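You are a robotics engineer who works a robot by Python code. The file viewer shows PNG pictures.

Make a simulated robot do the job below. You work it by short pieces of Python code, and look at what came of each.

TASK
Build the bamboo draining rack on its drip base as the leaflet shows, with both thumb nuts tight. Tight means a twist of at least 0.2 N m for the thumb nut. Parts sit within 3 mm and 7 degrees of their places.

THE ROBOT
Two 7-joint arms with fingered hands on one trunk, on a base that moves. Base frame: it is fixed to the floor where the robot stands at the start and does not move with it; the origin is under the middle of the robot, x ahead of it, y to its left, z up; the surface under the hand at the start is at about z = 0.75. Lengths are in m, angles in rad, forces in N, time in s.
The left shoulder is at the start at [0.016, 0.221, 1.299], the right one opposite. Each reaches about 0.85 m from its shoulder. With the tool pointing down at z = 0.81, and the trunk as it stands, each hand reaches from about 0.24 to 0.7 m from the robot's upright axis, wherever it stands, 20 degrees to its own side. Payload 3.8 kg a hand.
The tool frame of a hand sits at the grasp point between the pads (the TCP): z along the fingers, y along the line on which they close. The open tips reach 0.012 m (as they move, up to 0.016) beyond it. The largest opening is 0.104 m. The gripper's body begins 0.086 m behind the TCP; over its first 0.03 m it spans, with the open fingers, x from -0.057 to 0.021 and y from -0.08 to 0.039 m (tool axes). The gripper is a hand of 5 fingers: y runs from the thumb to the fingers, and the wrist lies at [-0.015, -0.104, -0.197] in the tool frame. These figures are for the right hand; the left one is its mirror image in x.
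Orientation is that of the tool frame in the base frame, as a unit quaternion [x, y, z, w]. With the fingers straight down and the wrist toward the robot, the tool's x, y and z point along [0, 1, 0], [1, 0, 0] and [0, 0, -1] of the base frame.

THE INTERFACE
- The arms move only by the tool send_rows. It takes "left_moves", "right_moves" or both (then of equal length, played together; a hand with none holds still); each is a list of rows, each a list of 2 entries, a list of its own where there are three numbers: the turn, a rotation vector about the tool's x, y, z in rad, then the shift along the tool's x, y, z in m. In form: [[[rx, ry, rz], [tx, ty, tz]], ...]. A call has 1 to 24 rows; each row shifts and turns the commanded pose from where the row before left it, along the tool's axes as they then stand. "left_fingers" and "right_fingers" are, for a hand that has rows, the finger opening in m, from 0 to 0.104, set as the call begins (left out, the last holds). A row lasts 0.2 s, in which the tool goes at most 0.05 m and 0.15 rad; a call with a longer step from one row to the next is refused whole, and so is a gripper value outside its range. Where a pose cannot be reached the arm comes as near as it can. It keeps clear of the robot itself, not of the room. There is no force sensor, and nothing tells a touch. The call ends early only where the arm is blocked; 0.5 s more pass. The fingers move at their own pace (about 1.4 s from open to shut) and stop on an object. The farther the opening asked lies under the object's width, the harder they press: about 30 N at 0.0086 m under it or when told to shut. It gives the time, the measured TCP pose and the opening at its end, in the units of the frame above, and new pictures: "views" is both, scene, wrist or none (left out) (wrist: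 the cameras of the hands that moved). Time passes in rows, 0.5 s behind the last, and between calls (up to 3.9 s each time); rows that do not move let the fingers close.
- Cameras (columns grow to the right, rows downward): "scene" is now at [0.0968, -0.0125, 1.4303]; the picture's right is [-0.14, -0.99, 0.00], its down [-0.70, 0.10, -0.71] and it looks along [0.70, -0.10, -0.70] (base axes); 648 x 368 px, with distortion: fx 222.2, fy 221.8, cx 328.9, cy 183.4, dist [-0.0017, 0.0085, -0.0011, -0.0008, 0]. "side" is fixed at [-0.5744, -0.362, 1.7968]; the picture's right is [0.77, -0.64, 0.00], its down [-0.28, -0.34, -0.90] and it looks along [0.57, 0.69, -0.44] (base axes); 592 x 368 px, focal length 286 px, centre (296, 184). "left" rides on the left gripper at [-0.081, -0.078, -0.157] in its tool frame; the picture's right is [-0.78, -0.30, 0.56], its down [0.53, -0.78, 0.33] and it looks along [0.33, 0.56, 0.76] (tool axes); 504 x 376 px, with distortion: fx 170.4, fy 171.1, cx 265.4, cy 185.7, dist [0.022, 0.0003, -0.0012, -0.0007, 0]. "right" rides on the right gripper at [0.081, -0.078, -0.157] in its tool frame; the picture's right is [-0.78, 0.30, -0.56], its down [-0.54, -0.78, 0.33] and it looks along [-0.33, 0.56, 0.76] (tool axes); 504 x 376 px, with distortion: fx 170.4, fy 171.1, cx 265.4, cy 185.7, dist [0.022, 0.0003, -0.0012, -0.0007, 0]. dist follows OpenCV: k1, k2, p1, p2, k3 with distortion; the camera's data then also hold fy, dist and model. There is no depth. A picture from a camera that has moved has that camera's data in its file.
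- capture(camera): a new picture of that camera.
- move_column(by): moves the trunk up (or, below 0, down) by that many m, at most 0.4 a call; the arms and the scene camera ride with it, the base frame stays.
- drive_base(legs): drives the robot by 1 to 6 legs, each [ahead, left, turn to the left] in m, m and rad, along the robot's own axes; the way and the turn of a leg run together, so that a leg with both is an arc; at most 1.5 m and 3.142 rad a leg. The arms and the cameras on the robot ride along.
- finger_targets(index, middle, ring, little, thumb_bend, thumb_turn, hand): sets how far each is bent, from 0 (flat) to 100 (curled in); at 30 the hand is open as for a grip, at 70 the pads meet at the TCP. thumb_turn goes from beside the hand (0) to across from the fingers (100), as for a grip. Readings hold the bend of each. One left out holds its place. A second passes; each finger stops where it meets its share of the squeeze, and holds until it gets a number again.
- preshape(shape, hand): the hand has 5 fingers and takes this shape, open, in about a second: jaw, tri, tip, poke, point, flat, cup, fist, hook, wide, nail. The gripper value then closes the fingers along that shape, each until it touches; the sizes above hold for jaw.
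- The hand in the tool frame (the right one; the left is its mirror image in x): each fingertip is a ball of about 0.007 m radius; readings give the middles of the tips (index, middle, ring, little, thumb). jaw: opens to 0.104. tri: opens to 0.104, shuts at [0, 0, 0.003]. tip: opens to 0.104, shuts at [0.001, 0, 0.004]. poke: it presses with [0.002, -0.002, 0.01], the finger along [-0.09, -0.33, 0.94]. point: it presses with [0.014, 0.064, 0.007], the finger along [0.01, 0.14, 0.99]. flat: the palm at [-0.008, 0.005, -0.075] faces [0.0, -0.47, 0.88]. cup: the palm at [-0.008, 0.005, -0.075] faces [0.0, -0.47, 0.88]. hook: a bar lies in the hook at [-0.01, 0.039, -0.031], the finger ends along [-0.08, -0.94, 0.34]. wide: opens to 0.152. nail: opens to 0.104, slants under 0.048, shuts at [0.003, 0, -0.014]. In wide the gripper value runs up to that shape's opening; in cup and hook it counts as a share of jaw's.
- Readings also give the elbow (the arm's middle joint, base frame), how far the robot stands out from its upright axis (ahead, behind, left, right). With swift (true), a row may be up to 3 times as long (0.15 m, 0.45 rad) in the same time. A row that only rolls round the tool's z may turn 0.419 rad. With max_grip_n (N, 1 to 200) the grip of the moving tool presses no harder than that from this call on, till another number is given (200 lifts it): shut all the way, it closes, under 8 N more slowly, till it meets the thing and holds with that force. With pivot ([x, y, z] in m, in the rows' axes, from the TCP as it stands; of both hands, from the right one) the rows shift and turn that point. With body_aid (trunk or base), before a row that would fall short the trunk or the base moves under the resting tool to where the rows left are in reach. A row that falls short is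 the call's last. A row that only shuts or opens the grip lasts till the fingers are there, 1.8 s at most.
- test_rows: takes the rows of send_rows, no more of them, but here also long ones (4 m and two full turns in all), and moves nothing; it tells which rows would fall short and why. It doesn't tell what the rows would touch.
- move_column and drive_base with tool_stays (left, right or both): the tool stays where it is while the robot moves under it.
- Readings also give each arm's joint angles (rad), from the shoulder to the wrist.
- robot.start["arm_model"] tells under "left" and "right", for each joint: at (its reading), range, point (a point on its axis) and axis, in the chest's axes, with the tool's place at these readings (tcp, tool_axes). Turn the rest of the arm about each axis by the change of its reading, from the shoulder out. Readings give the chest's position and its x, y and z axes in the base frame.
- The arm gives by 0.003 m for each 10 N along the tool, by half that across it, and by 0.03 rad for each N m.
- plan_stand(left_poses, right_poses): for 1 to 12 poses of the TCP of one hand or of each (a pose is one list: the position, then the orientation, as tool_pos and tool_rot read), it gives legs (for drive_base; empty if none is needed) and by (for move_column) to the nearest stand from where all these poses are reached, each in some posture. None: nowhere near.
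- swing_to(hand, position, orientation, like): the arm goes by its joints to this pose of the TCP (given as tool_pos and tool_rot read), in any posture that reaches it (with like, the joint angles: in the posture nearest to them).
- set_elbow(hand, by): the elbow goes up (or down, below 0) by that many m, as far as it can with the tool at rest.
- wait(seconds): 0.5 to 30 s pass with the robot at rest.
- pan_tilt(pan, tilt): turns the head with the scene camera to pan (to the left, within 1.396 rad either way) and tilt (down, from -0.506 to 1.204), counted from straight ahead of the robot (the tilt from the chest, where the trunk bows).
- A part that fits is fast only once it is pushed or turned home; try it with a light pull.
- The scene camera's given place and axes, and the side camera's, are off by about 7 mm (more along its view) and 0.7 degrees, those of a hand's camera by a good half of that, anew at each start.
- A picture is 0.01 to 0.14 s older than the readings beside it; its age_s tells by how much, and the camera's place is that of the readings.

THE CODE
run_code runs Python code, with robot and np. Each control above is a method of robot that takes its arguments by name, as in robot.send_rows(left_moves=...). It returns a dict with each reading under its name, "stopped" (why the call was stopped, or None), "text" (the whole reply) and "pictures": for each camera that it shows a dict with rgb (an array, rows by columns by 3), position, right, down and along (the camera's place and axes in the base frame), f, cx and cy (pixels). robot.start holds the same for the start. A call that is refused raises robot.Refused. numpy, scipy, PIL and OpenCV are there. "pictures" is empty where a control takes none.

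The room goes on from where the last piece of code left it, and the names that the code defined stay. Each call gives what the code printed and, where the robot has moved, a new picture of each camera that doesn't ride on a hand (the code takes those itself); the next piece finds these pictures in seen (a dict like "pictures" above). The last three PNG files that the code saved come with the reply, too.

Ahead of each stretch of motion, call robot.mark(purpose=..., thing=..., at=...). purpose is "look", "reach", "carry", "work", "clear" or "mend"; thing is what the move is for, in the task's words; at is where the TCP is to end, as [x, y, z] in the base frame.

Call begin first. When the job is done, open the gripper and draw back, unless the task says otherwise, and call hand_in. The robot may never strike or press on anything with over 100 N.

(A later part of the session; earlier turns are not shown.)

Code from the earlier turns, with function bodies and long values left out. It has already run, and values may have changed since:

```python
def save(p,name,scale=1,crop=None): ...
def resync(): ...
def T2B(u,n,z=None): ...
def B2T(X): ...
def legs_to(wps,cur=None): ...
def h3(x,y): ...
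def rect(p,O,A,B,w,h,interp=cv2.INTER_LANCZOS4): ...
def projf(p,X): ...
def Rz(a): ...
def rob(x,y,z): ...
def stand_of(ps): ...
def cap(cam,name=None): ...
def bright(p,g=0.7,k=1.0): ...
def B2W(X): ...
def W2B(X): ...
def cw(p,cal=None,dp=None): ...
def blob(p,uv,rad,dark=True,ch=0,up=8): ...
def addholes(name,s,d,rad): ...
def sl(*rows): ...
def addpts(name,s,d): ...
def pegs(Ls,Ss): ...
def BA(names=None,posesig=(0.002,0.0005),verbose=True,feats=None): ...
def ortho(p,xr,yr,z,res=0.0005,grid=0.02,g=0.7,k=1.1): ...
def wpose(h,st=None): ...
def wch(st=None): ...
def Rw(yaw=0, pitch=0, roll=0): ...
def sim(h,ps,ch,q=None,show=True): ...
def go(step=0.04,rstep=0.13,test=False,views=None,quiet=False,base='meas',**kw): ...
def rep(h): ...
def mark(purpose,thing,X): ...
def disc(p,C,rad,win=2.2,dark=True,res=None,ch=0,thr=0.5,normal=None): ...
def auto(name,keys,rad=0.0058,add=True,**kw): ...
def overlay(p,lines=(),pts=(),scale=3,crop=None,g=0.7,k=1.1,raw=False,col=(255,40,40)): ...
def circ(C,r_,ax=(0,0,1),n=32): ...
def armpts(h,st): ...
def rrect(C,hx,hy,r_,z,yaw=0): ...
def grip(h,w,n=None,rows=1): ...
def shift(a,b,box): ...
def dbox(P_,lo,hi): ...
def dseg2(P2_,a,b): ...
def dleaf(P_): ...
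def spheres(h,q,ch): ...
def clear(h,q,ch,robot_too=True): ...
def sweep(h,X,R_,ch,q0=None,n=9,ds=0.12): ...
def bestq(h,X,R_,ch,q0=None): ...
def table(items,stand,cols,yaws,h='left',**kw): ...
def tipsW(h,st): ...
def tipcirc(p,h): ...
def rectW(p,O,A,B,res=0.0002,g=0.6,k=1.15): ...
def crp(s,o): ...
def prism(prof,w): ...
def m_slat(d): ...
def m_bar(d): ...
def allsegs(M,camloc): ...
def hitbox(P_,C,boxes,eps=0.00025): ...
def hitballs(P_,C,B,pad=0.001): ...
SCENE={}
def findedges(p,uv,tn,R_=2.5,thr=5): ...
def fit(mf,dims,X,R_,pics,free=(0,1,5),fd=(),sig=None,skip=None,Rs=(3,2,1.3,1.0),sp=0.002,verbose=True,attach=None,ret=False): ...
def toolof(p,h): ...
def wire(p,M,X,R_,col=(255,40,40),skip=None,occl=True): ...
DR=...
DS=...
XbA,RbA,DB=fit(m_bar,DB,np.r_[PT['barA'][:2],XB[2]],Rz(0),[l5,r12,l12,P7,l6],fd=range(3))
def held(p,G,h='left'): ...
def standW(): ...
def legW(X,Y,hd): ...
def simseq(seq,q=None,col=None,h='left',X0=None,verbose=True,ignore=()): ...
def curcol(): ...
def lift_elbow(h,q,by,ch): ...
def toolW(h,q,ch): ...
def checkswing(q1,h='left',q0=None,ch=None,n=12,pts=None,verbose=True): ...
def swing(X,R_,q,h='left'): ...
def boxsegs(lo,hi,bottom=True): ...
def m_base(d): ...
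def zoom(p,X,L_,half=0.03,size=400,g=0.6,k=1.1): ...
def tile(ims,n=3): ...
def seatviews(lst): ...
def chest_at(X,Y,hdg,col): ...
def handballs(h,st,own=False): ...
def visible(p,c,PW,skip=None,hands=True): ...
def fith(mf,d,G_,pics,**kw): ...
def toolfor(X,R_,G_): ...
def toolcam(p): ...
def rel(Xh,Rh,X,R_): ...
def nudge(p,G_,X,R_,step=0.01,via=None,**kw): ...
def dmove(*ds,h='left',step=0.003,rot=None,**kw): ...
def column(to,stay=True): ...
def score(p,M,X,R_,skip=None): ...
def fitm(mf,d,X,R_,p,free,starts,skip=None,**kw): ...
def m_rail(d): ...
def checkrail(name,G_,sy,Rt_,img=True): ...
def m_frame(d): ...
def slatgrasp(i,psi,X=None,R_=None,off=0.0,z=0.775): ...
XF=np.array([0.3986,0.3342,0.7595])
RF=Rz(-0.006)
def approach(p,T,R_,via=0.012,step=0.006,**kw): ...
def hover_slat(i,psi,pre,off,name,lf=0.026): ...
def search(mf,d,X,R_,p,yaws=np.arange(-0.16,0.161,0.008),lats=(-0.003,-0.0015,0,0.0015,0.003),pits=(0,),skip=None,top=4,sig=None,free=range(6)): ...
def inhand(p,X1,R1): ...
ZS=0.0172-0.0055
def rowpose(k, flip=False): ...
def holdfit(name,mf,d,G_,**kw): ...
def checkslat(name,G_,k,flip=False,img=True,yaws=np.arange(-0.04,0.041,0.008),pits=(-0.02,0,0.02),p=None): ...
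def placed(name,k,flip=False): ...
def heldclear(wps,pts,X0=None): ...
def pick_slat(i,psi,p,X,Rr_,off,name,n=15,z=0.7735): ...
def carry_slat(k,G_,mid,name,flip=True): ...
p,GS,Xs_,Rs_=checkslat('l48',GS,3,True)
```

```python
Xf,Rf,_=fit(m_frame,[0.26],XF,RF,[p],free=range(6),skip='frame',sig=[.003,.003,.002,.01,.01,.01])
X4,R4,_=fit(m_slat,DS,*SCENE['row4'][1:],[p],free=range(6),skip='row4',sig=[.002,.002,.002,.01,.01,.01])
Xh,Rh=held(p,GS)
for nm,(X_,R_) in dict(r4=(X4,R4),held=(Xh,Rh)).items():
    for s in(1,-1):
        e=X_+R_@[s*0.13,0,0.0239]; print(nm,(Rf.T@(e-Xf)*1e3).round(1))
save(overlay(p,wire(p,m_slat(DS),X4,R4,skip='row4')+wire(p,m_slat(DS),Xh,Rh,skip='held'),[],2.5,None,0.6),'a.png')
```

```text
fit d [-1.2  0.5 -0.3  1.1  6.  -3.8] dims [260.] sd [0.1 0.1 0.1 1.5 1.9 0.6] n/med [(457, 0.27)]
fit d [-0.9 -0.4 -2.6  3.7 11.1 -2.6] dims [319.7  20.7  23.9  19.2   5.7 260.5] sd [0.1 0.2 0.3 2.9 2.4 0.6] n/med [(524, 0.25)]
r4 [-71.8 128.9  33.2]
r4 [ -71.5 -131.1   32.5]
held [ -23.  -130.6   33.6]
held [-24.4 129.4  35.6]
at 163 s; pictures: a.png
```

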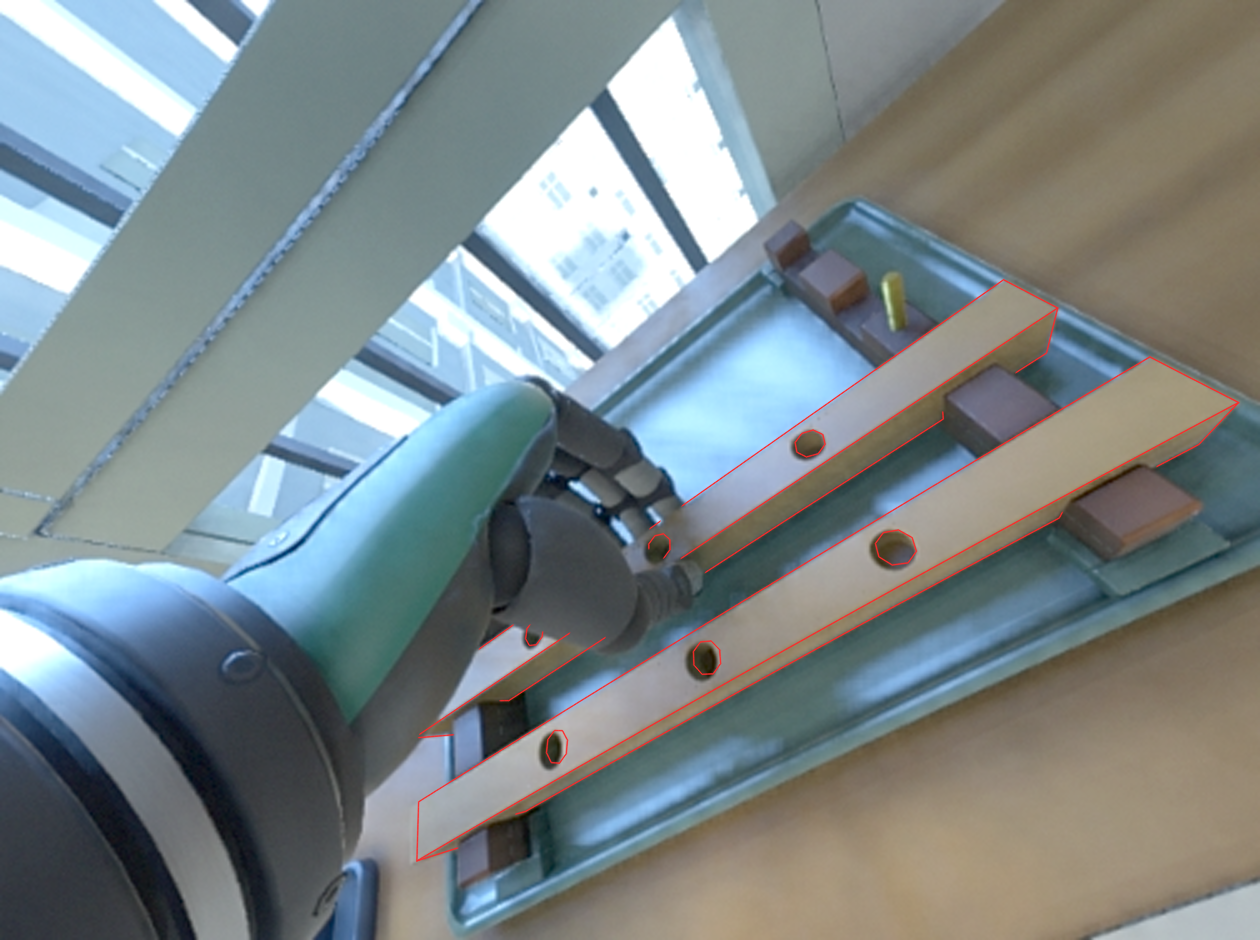

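```python
mark('clear','slat',(0.376,0.345,0.85))
grip('left',0.03)
X0,R0_=wpose('left')
go(left=[(X0+[0,0,0.03],R0_,0.015),(X0+[0.005,0.02,0.055],Rw(-5))])
p=placed('l49',3,True)
def rowheights(p,ks):
    Xf,Rf,_=fit(m_frame,[0.26],XF,RF,[p],free=range(6),skip='frame',sig=[.003,.003,.002,.01,.01,.01],verbose=False)
    for k in ks:
        X_,R_,_=fit(m_slat,DS,*SCENE[f'row{k}'][1:],[p],free=range(6),skip=f'row{k}',sig=[.002,.002,.002,.01,.01,.01],verbose=False)
        print(k,sorted([(Rf.T@(X_+R_@[s*0.13,0,0.0239]-Xf)*1e3).round(1).tolist() for s in(1,-1)],key=lambda v:-v[1]))
p.pop('occ',None); rowheights(p,(4,3))
save(overlay(p,[],[],2.5,(100,60,504,376),0.6),'b.png')
```

```text
left grip 0.0314 bend [58.0, 58.0, 59.0, 59.0, 57.0, 100.0] tips [[-6.1, 22.5, 3.6], [11.1, 23.3, 3.5], [26.7, 22.3, -0.3], [43.8, 25.3, -12.0], [0.0, -23.7, 3.0]]
left at [0.3813 0.3514 0.8436] err mm [ 2.1 -0.4  0.5] rot mrad [-5.  3.  1.] grip 0.0315 elbow [0.291 0.697 1.121] q [ 1.17  1.04 -1.28  1.18  0.75 -1.41  1.74]
fit d [-2.1 -0.6  0.4  0.   0.  -3.6] dims [260.] sd [0.1 0.1 0.1 0.4] n/med [(485, 0.27)]
left  end off (X,Y,z) mm [ 0.  -0.5  0.1]
right end off (X,Y,z) mm [ 0.8 -0.5 -1.8]
roll -10.0
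4 [[-72.2, 131.4, 34.5], [-73.2, -128.5, 37.1]]
3 [[-23.9, 130.2, 34.6], [-24.1, -129.8, 35.7]]
at 166 s; pictures: scene, side, a.png, b.png
```

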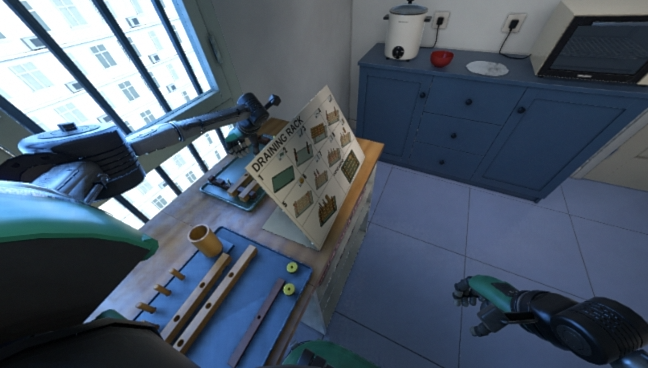

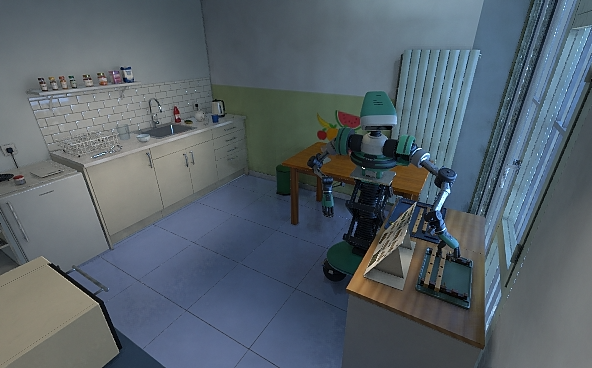

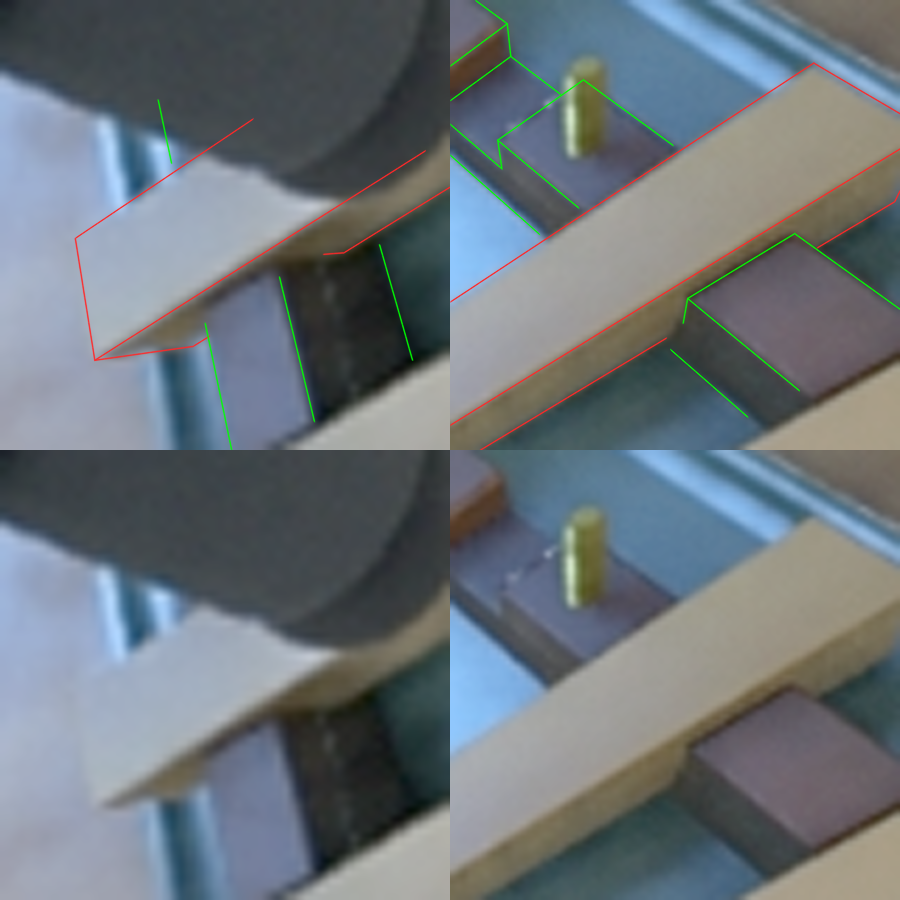

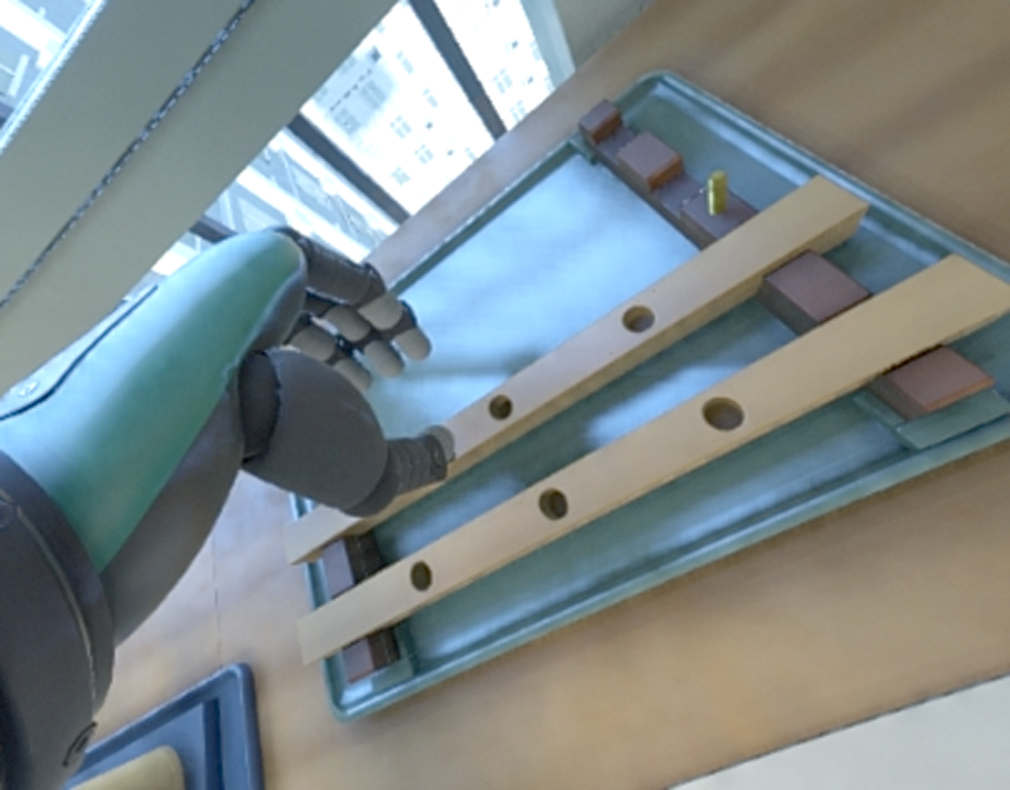

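```python
back=[((0.385,0.42,0.885),Rw(-25)),((0.385,0.47,0.905),Rw(-70)),((0.375,0.53,0.92),Rw(-130)),((0.27,0.68,0.92),Rw(-175)),((0.20,0.76,0.87),Rw(-180))]
T,R_=slatgrasp(2,-180); print(T)
q,w,e=simseq(back+[(T+[0,0,0.035],R_),(T,R_)])
mid=[(T+[.03,-.03,.11],Rw(-180)),((0.27,0.68,0.92),Rw(-175)),((0.375,0.53,0.92),Rw(-130)),((0.395,0.46,0.905),Rw(-60)),((0.41,0.40,0.875),Rw(-8))]
for k in(2,1):
    Xr,_=rowpose(k); print('row',k)
    simseq(mid+[((Xr[0],0.33,0.835),Rw(0)),((Xr[0],0.33,0.792),Rw(0))],q=q,X0=(T,R_))
```

```text
[0.195  0.7731 0.775 ]
  [0.385 0.42  0.885] err 0.0000 clear 0.047 wrist-leaflet q [ 1.11  1.45 -1.29  1.67  0.8  -1.24  1.56] elbow [0.338 0.793 1.169]
  [0.385 0.47  0.905] err 0.0001 clear 0.067 cam-leaflet q [ 1.05  1.8  -1.33  1.82  1.22 -0.61  0.63] elbow [0.342 0.879 1.224]
  [0.375 0.53  0.92 ] err 0.0001 clear 0.063 wrist-handle q [ 1.29  1.83 -1.52  1.57  2.31 -0.97 -1.27] elbow [0.341 0.894 1.214]
  [0.27 0.68 0.92] err 0.0000 clear 0.061 wrist-handle q [ 1.29  2.13 -1.6   2.04  2.28 -1.27 -1.83] elbow [0.314 0.973 1.242]
  [0.2  0.76 0.87] err 0.0000 clear 0.116 palm-leaflet q [ 1.22  2.29 -1.82  2.32  2.14 -1.06 -1.94] elbow [0.288 1.01  1.263]
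  [0.195 0.773 0.81 ] err 0.0000 clear 0.081 cam-longpegs q [ 1.22  2.17 -2.02  2.24  2.08 -0.89 -2.01] elbow [0.307 0.986 1.245]
  [0.195 0.773 0.775] err 0.0000 clear 0.049 cam-longpegs q [ 1.25  2.07 -2.12  2.16  2.09 -0.8  -2.06] elbow [0.32  0.964 1.229]
row 2
  [0.225 0.743 0.885] err 0.0000 clear 0.068 cam-longpegs q [ 1.26  2.27 -1.76  2.24  2.18 -1.16 -1.94] elbow [0.293 1.006 1.256]
  [0.27 0.68 0.92] err 0.0000 clear 0.108 palm-leaflet q [ 1.3   2.13 -1.6   2.04  2.27 -1.27 -1.83] elbow [0.314 0.973 1.241]
  [0.375 0.53  0.92 ] err 0.0000 clear 0.061 wrist-handle q [ 1.3   1.83 -1.53  1.57  2.31 -0.97 -1.26] elbow [0.341 0.894 1.214]
  [0.395 0.46  0.905] err 0.0001 clear 0.066 wrist-handle q [ 1.    1.75 -1.27  1.8   1.08 -0.71  0.9 ] elbow [0.343 0.866 1.218]
  [0.41  0.4   0.875] err 0.0000 clear 0.078 wrist-leaflet q [ 1.09  1.27 -1.2   1.42  0.78 -1.4   1.69] elbow [0.322 0.751 1.143]
  [0.423 0.33  0.835] err 0.0002 clear 0.076 wrist-leaflet q [ 1.19  0.87 -1.21  0.8   0.7  -1.34  1.62] elbow [0.257 0.66  1.109]
  [0.423 0.33  0.792] err 0.0001 clear 0.066 fore-leaflet q [ 1.15  0.77 -1.22  0.64  0.69 -1.23  1.62] elbow [0.236 0.647 1.092]
row 1
  [0.225 0.743 0.885] err 0.0000 clear 0.068 cam-longpegs q [ 1.26  2.27 -1.76  2.24  2.18 -1.16 -1.94] elbow [0.293 1.006 1.256]
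  [0.27 0.68 0.92] err 0.0000 clear 0.108 palm-leaflet q [ 1.3   2.13 -1.6   2.04  2.27 -1.27 -1.83] elbow [0.314 0.973 1.241]
  [0.375 0.53  0.92 ] err 0.0000 clear 0.061 wrist-handle q [ 1.3   1.83 -1.53  1.57  2.31 -0.97 -1.26] elbow [0.341 0.894 1.214]
  [0.395 0.46  0.905] err 0.0001 clear 0.066 wrist-handle q [ 1.    1.75 -1.27  1.8   1.08 -0.71  0.9 ] elbow [0.343 0.866 1.218]
  [0.41  0.4   0.875] err 0.0000 clear 0.078 wrist-leaflet q [ 1.09  1.27 -1.2   1.42  0.78 -1.4   1.69] elbow [0.322 0.751 1.143]
  [0.471 0.33  0.835] err 0.0002 clear 0.073 elbow-leaflet q [ 1.25  0.76 -1.2   0.46  0.71 -1.19  1.44] elbow [0.234 0.636 1.113]
  [0.471 0.33  0.792] err 0.0062 clear 0.047 elbow-leaflet q [ 1.22  0.65 -1.2   0.26  0.71 -1.05  1.43] elbow [0.206 0.621 1.098]
at 166 s; pictures: none, as the robot has not moved
```

```python
p,X,Rr_=hover_slat(2,-180,back,0.0,'l50')
save(overlay(p,wire(p,m_slat(DS),X,Rr_),[],2.5,None,0.6),'a.png')
```

```text
sim (np.float64(0.04672070553629975), 'wrist-leaflet') 0.00010897733446626714
TEST 32 rows: ['every row is in reach']
left at [0.1939 0.7715 0.8121] err mm [-1.1 -1.6  2.1] rot mrad [ 6. -3. -5.] grip 0.0269 elbow [0.304 0.988 1.241] q [ 1.25  2.18 -2.01  2.25  2.06 -0.92 -1.99]
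fit d [-1.6 -1.4  0.   0.   0.  -2.2] dims [319.7  20.7  23.9  19.2   5.7 260.5] sd [0.  0.1 0.4] n/med [(436, 0.13)]
at 173 s; pictures: scene, side, a.png
```

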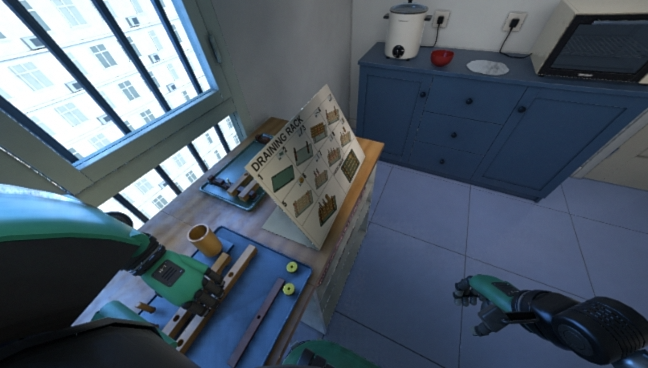

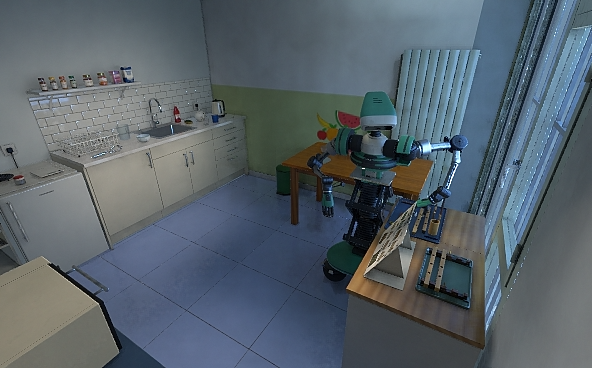

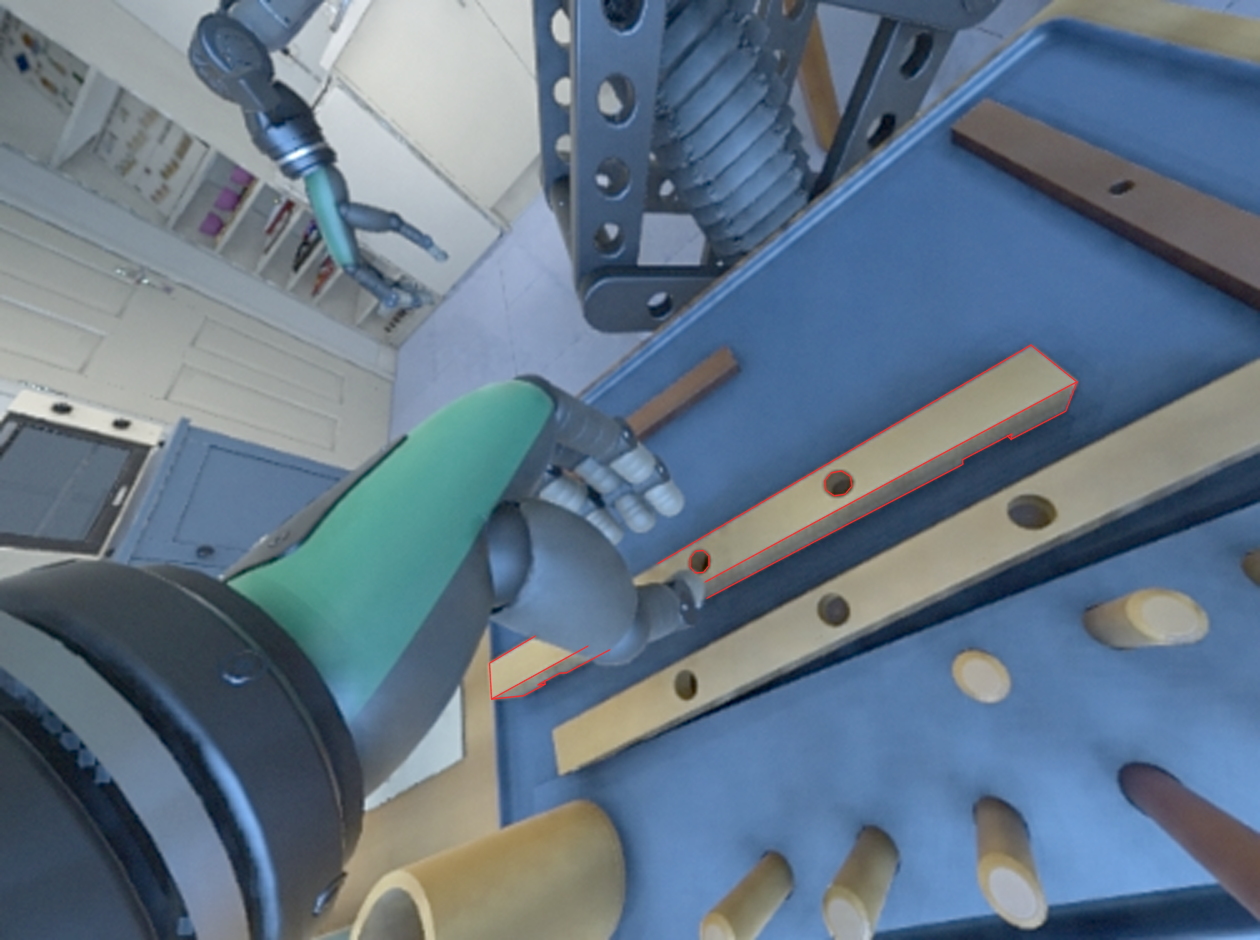

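```python
GS=pick_slat(2,-180,p,X,Rr_,0.0,'l51')
```

```text
approach [ -0.2   0.2 -38.5] [-4. -0.  4.]
left at [0.1924 0.7724 0.7743] err mm [-1.3  0.7  0.7] rot mrad [2. 2. 6.] grip 0.0269 elbow [0.318 0.962 1.225] q [ 1.27  2.08 -2.13  2.17  2.07 -0.81 -2.03]
left grip 0.0128 bend [65.0, 66.0, 66.0, 70.0, 63.0, 100.0] tips [[-5.3, 13.5, 4.9], [10.9, 12.3, 3.4], [28.1, 11.7, 0.2], [42.2, 9.0, -11.7], [-0.7, -15.5, 2.9]]
search [0.064, 0.0, -0.002] scores [22.0, 22.0, 22.0, 22.0]
rel pos mm [ 0.8 -1.4  0. ] rot mrad [-9.  5. 67.]
G [ 0.0037 -0.0007  0.0209]
at 175 s; pictures: scene, side, a.png
```

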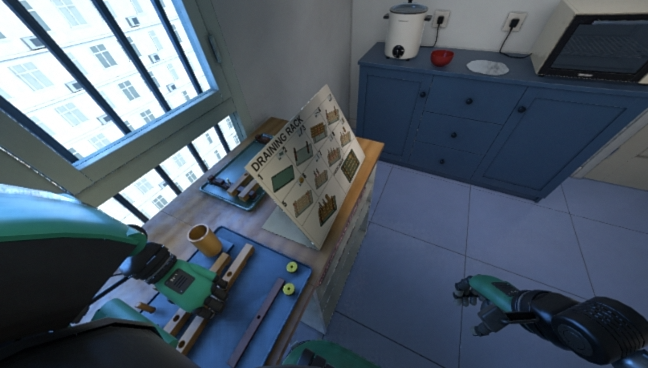

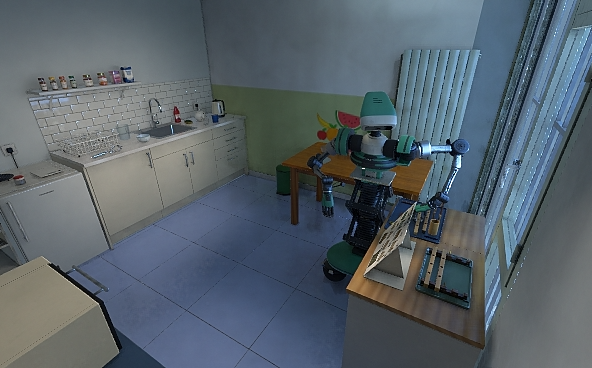

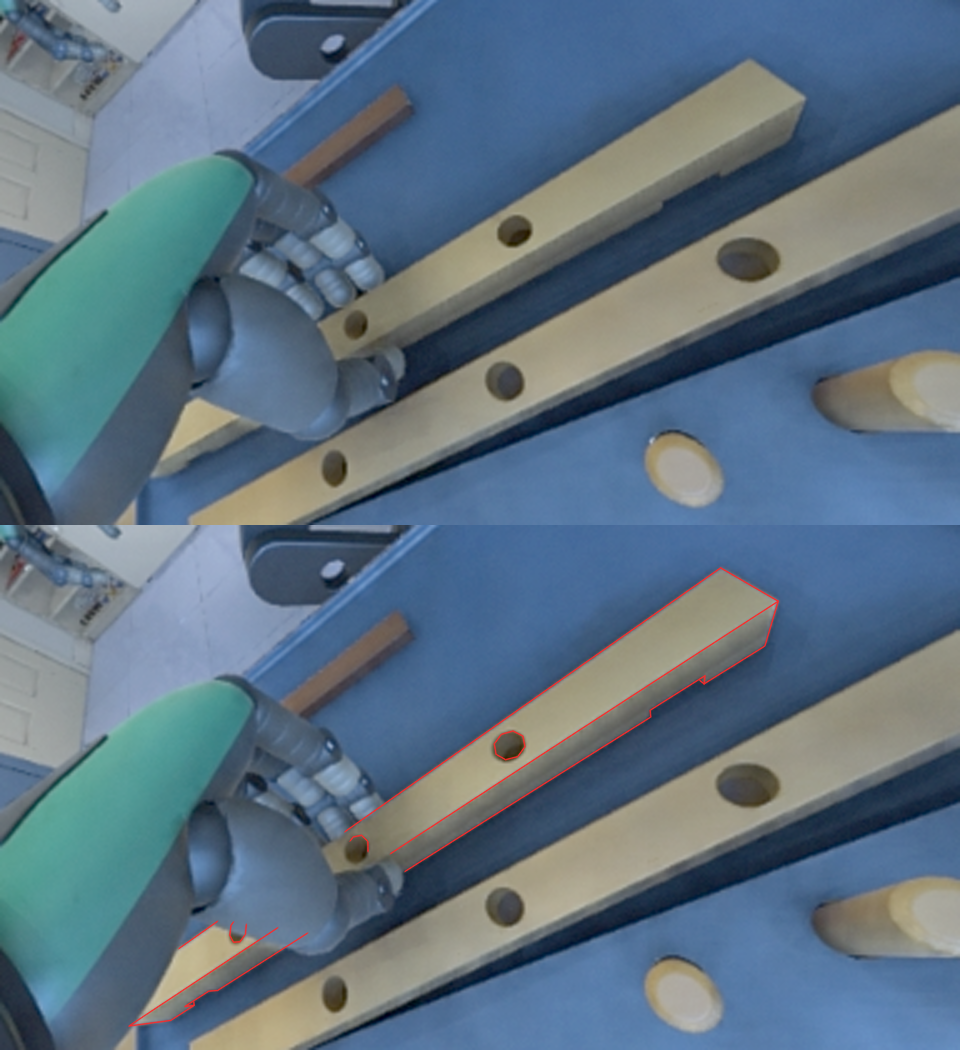

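```python
X0,_=wpose('left')
mid=[(X0+[.03,-.03,.11],Rw(-180)),((0.27,0.68,0.92),Rw(-175)),((0.375,0.53,0.92),Rw(-130)),((0.395,0.46,0.905),Rw(-60)),((0.41,0.40,0.875),Rw(-10))]
p,GS,Xs_,Rs_=carry_slat(2,GS,mid,'l52')
```

```text
sim (np.float64(0.06094640285236184), 'wrist-handle') 0.0001 (0.021, 'cup') [ 1.15  0.81 -1.25  0.7   0.71 -1.21  1.61]
TEST 35 rows: ['every row is in reach']
left at [0.4248 0.3343 0.8332] err mm [ 2.   3.7 -0.9] rot mrad [-4.  3.  7.] grip 0.012 elbow [0.268 0.67  1.11 ] q [ 1.19  0.92 -1.24  0.88  0.73 -1.32  1.61]
search [0.008, 0.04, 0.0] scores [18.9, 18.9, 18.9, 18.9]
in hand [ 4.1 -0.1 22.9] change [-33.  45.  11.] tilt [-50. -42.]
fit d [-0.3  0.3 -1.2  0.   0.   1.4] dims [260.] sd [0.1 0.  0.1 0.5] n/med [(381, 0.25)]
left  end off (X,Y,z) mm [-1.8  3.3 45.4]
right end off (X,Y,z) mm [ 6.1  3.8 32.4]
roll -43.0
at 183 s; pictures: scene, side, a.png
```

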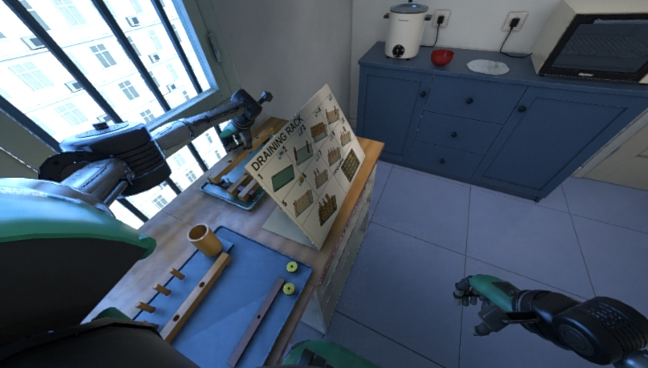

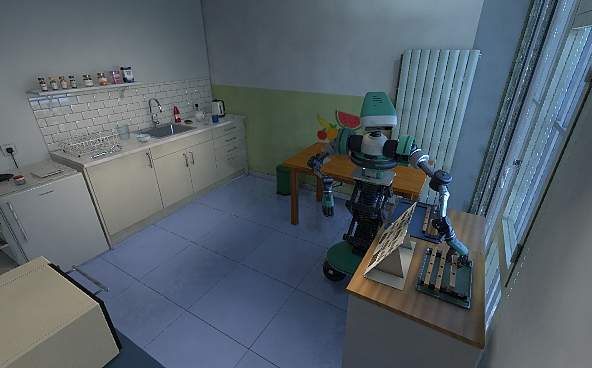

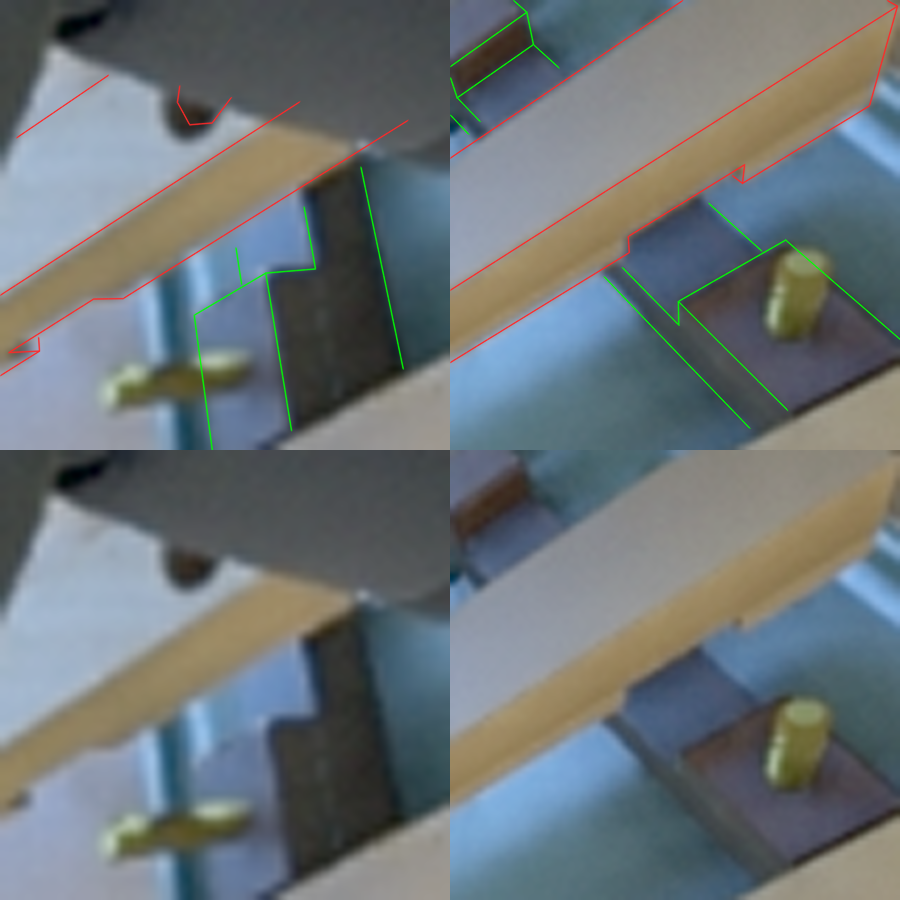

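```python
mark('carry','slat',(0.4226,0.331,0.795))
nudge(p,GS,Xs_+[-0.0005,0,0.016],Rs_,0.012)
p,GS,Xs_,Rs_=checkslat('l53',GS,2,True)
```

```text
nudge [ -3.7  -2.4 -22.8] [-49. -43. -32.]
left at [0.421  0.3306 0.8112] err mm [-0.1 -1.2  0.8] rot mrad [ 2. -3. -4.] grip 0.012 elbow [0.27  0.675 1.101] q [ 1.13  0.94 -1.25  0.93  0.66 -1.24  1.7 ]
search [0.016, 0.02, 0.0] scores [19.5, 19.5, 19.4, 19.4]
in hand [ 4.3 -0.  22.9] change [ 7. 11. 13.] tilt [-16.  10.]
fit d [-0.9  0.3  0.9  0.   0.  -5.4] dims [260.] sd [0.1 0.1 0.1 0.5] n/med [(350, 0.31)]
left  end off (X,Y,z) mm [-2.9 -0.5 18.4]
right end off (X,Y,z) mm [ 1.4 -0.4 14.2]
roll 10.0
at 184 s; pictures: scene, side, a.png
```

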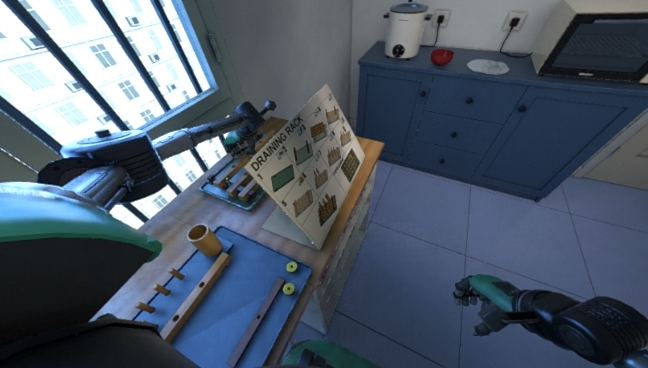

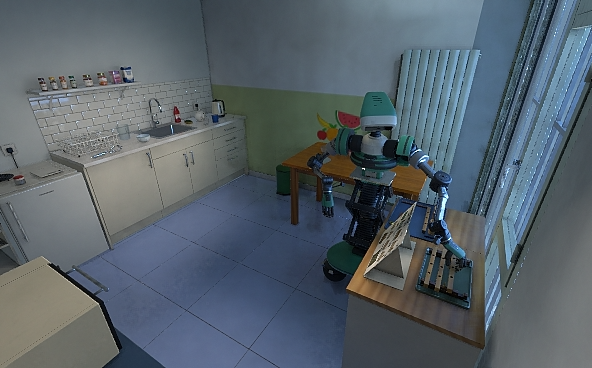

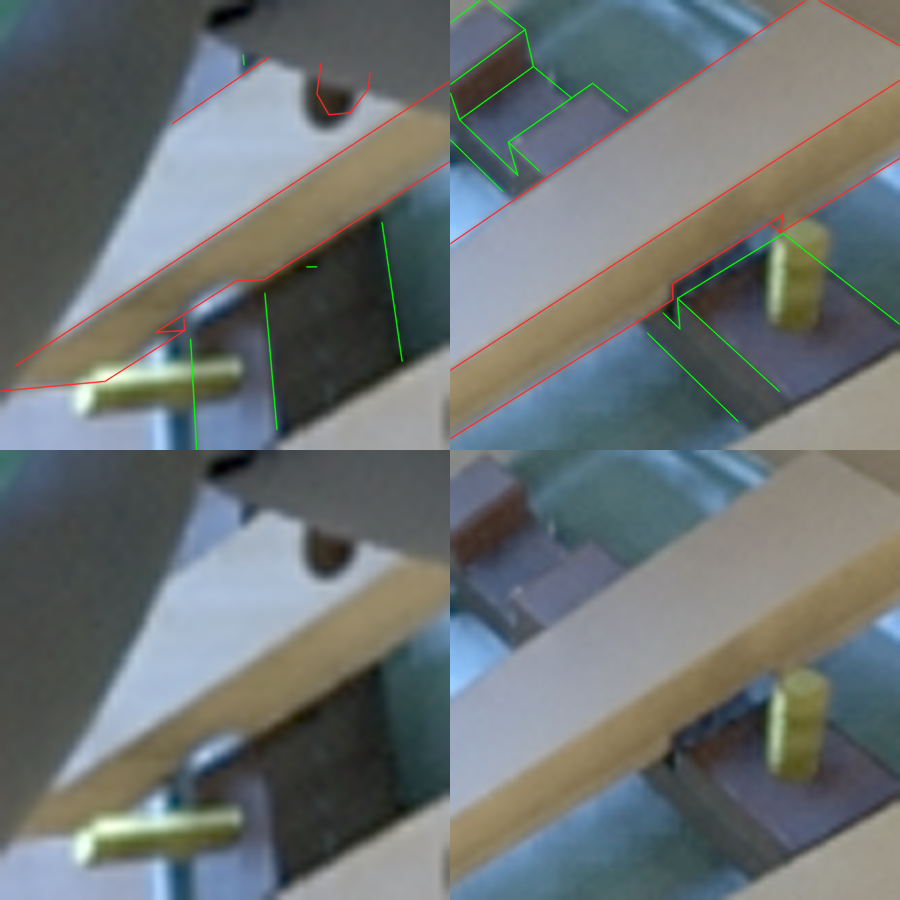

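```python
nudge(p,GS,Xs_+[0.0002,0.0,-0.0015],Rs_,0.004,via=0.0175)
p,GS,Xs_,Rs_=checkslat('l54',GS,2,True)
```

```text
nudge [  1.1   0.8 -17.8] [-16.  10. -17.]
left at [0.4217 0.3305 0.795 ] err mm [-0.5 -1.   1.6] rot mrad [-1.  4. -0.] grip 0.012 elbow [0.269 0.679 1.096] q [ 1.1   0.92 -1.25  0.9   0.67 -1.18  1.7 ]
search [0.0, -0.02, 0.0] scores [21.2, 21.2, 21.2, 21.2]
in hand [ 4.2 -0.7 21.8] change [-6. -6.  8.] tilt [ 8. -9.]
fit d [-0.4 -0.6 -0.1  0.   0.  -0.3] dims [260.] sd [0.1 0.  0.1 0.5] n/med [(321, 0.24)]
left  end off (X,Y,z) mm [-1.6 -1.1  0.6]
right end off (X,Y,z) mm [-0.7 -1.1  2.6]
roll -9.0
at 186 s; pictures: scene, side, a.png
```

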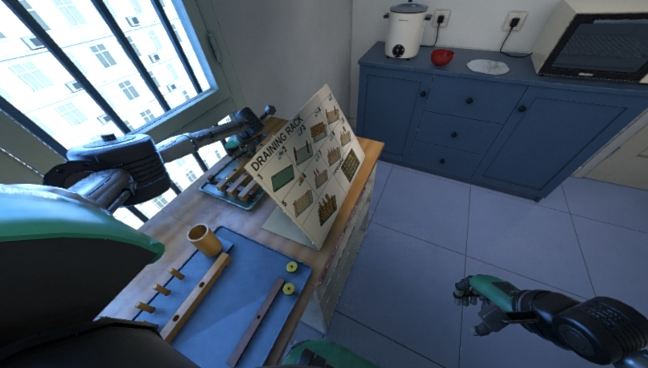

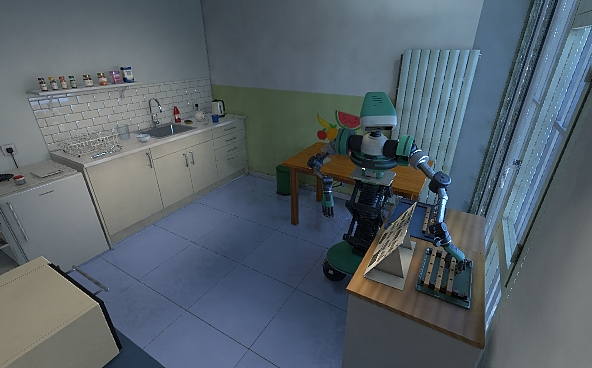

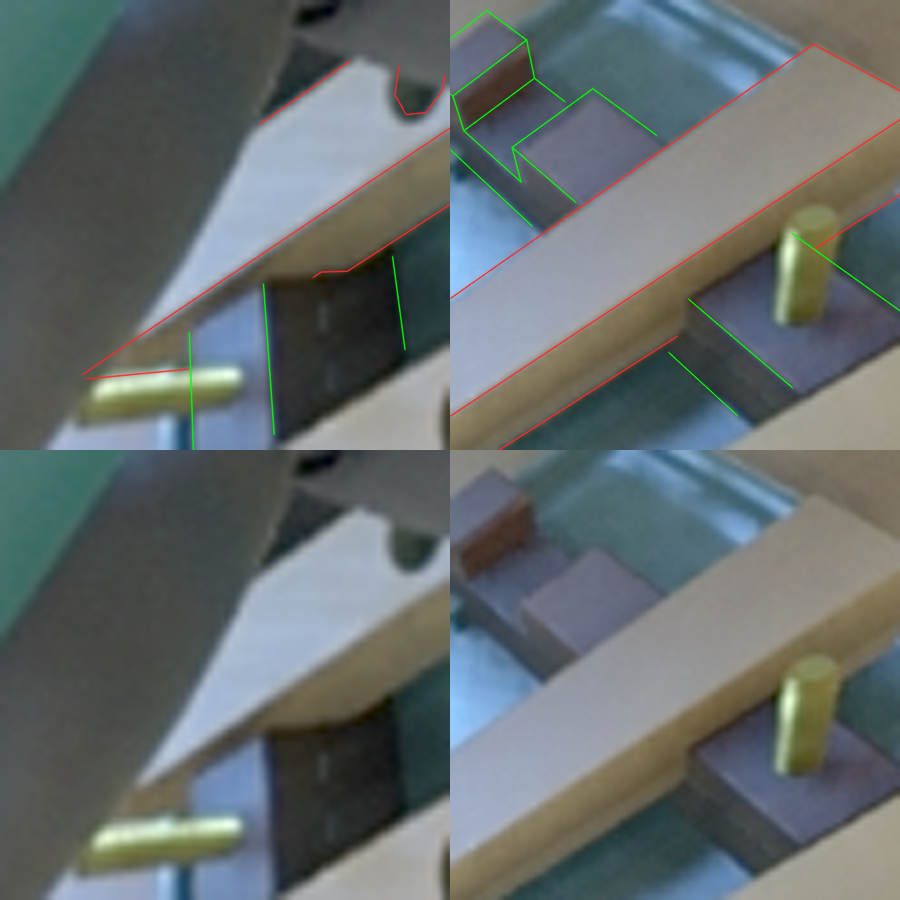

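```python
mark('work','slat',(0.422,0.331,0.792))
dmove((0.0005,0.0005,-0.003))
p,GS,Xs_,Rs_=checkslat('l55',GS,2,True)
```

```text
left at [0.4215 0.3307 0.793 ] err mm [-1.2 -1.3  2.6] rot mrad [ 2. -0.  0.] grip 0.012 elbow [0.263 0.677 1.093] q [ 1.1   0.92 -1.25  0.89  0.67 -1.18  1.7 ]
search [0.0, 0.02, 0.0] scores [21.8, 21.8, 21.8, 21.7]
in hand [ 4.5 -0.9 21.5] change [-4. 17.  0.] tilt [-11. -11.]
fit d [-0.9 -0.4  1.1  0.   0.  -1.5] dims [260.] sd [0.1 0.  0.1 0.8] n/med [(332, 0.23)]
left  end off (X,Y,z) mm [-0.  -0.4  0.6]
right end off (X,Y,z) mm [ 0.8 -0.4 -2.3]
roll -11.0
at 187 s; pictures: scene, side, a.png
```

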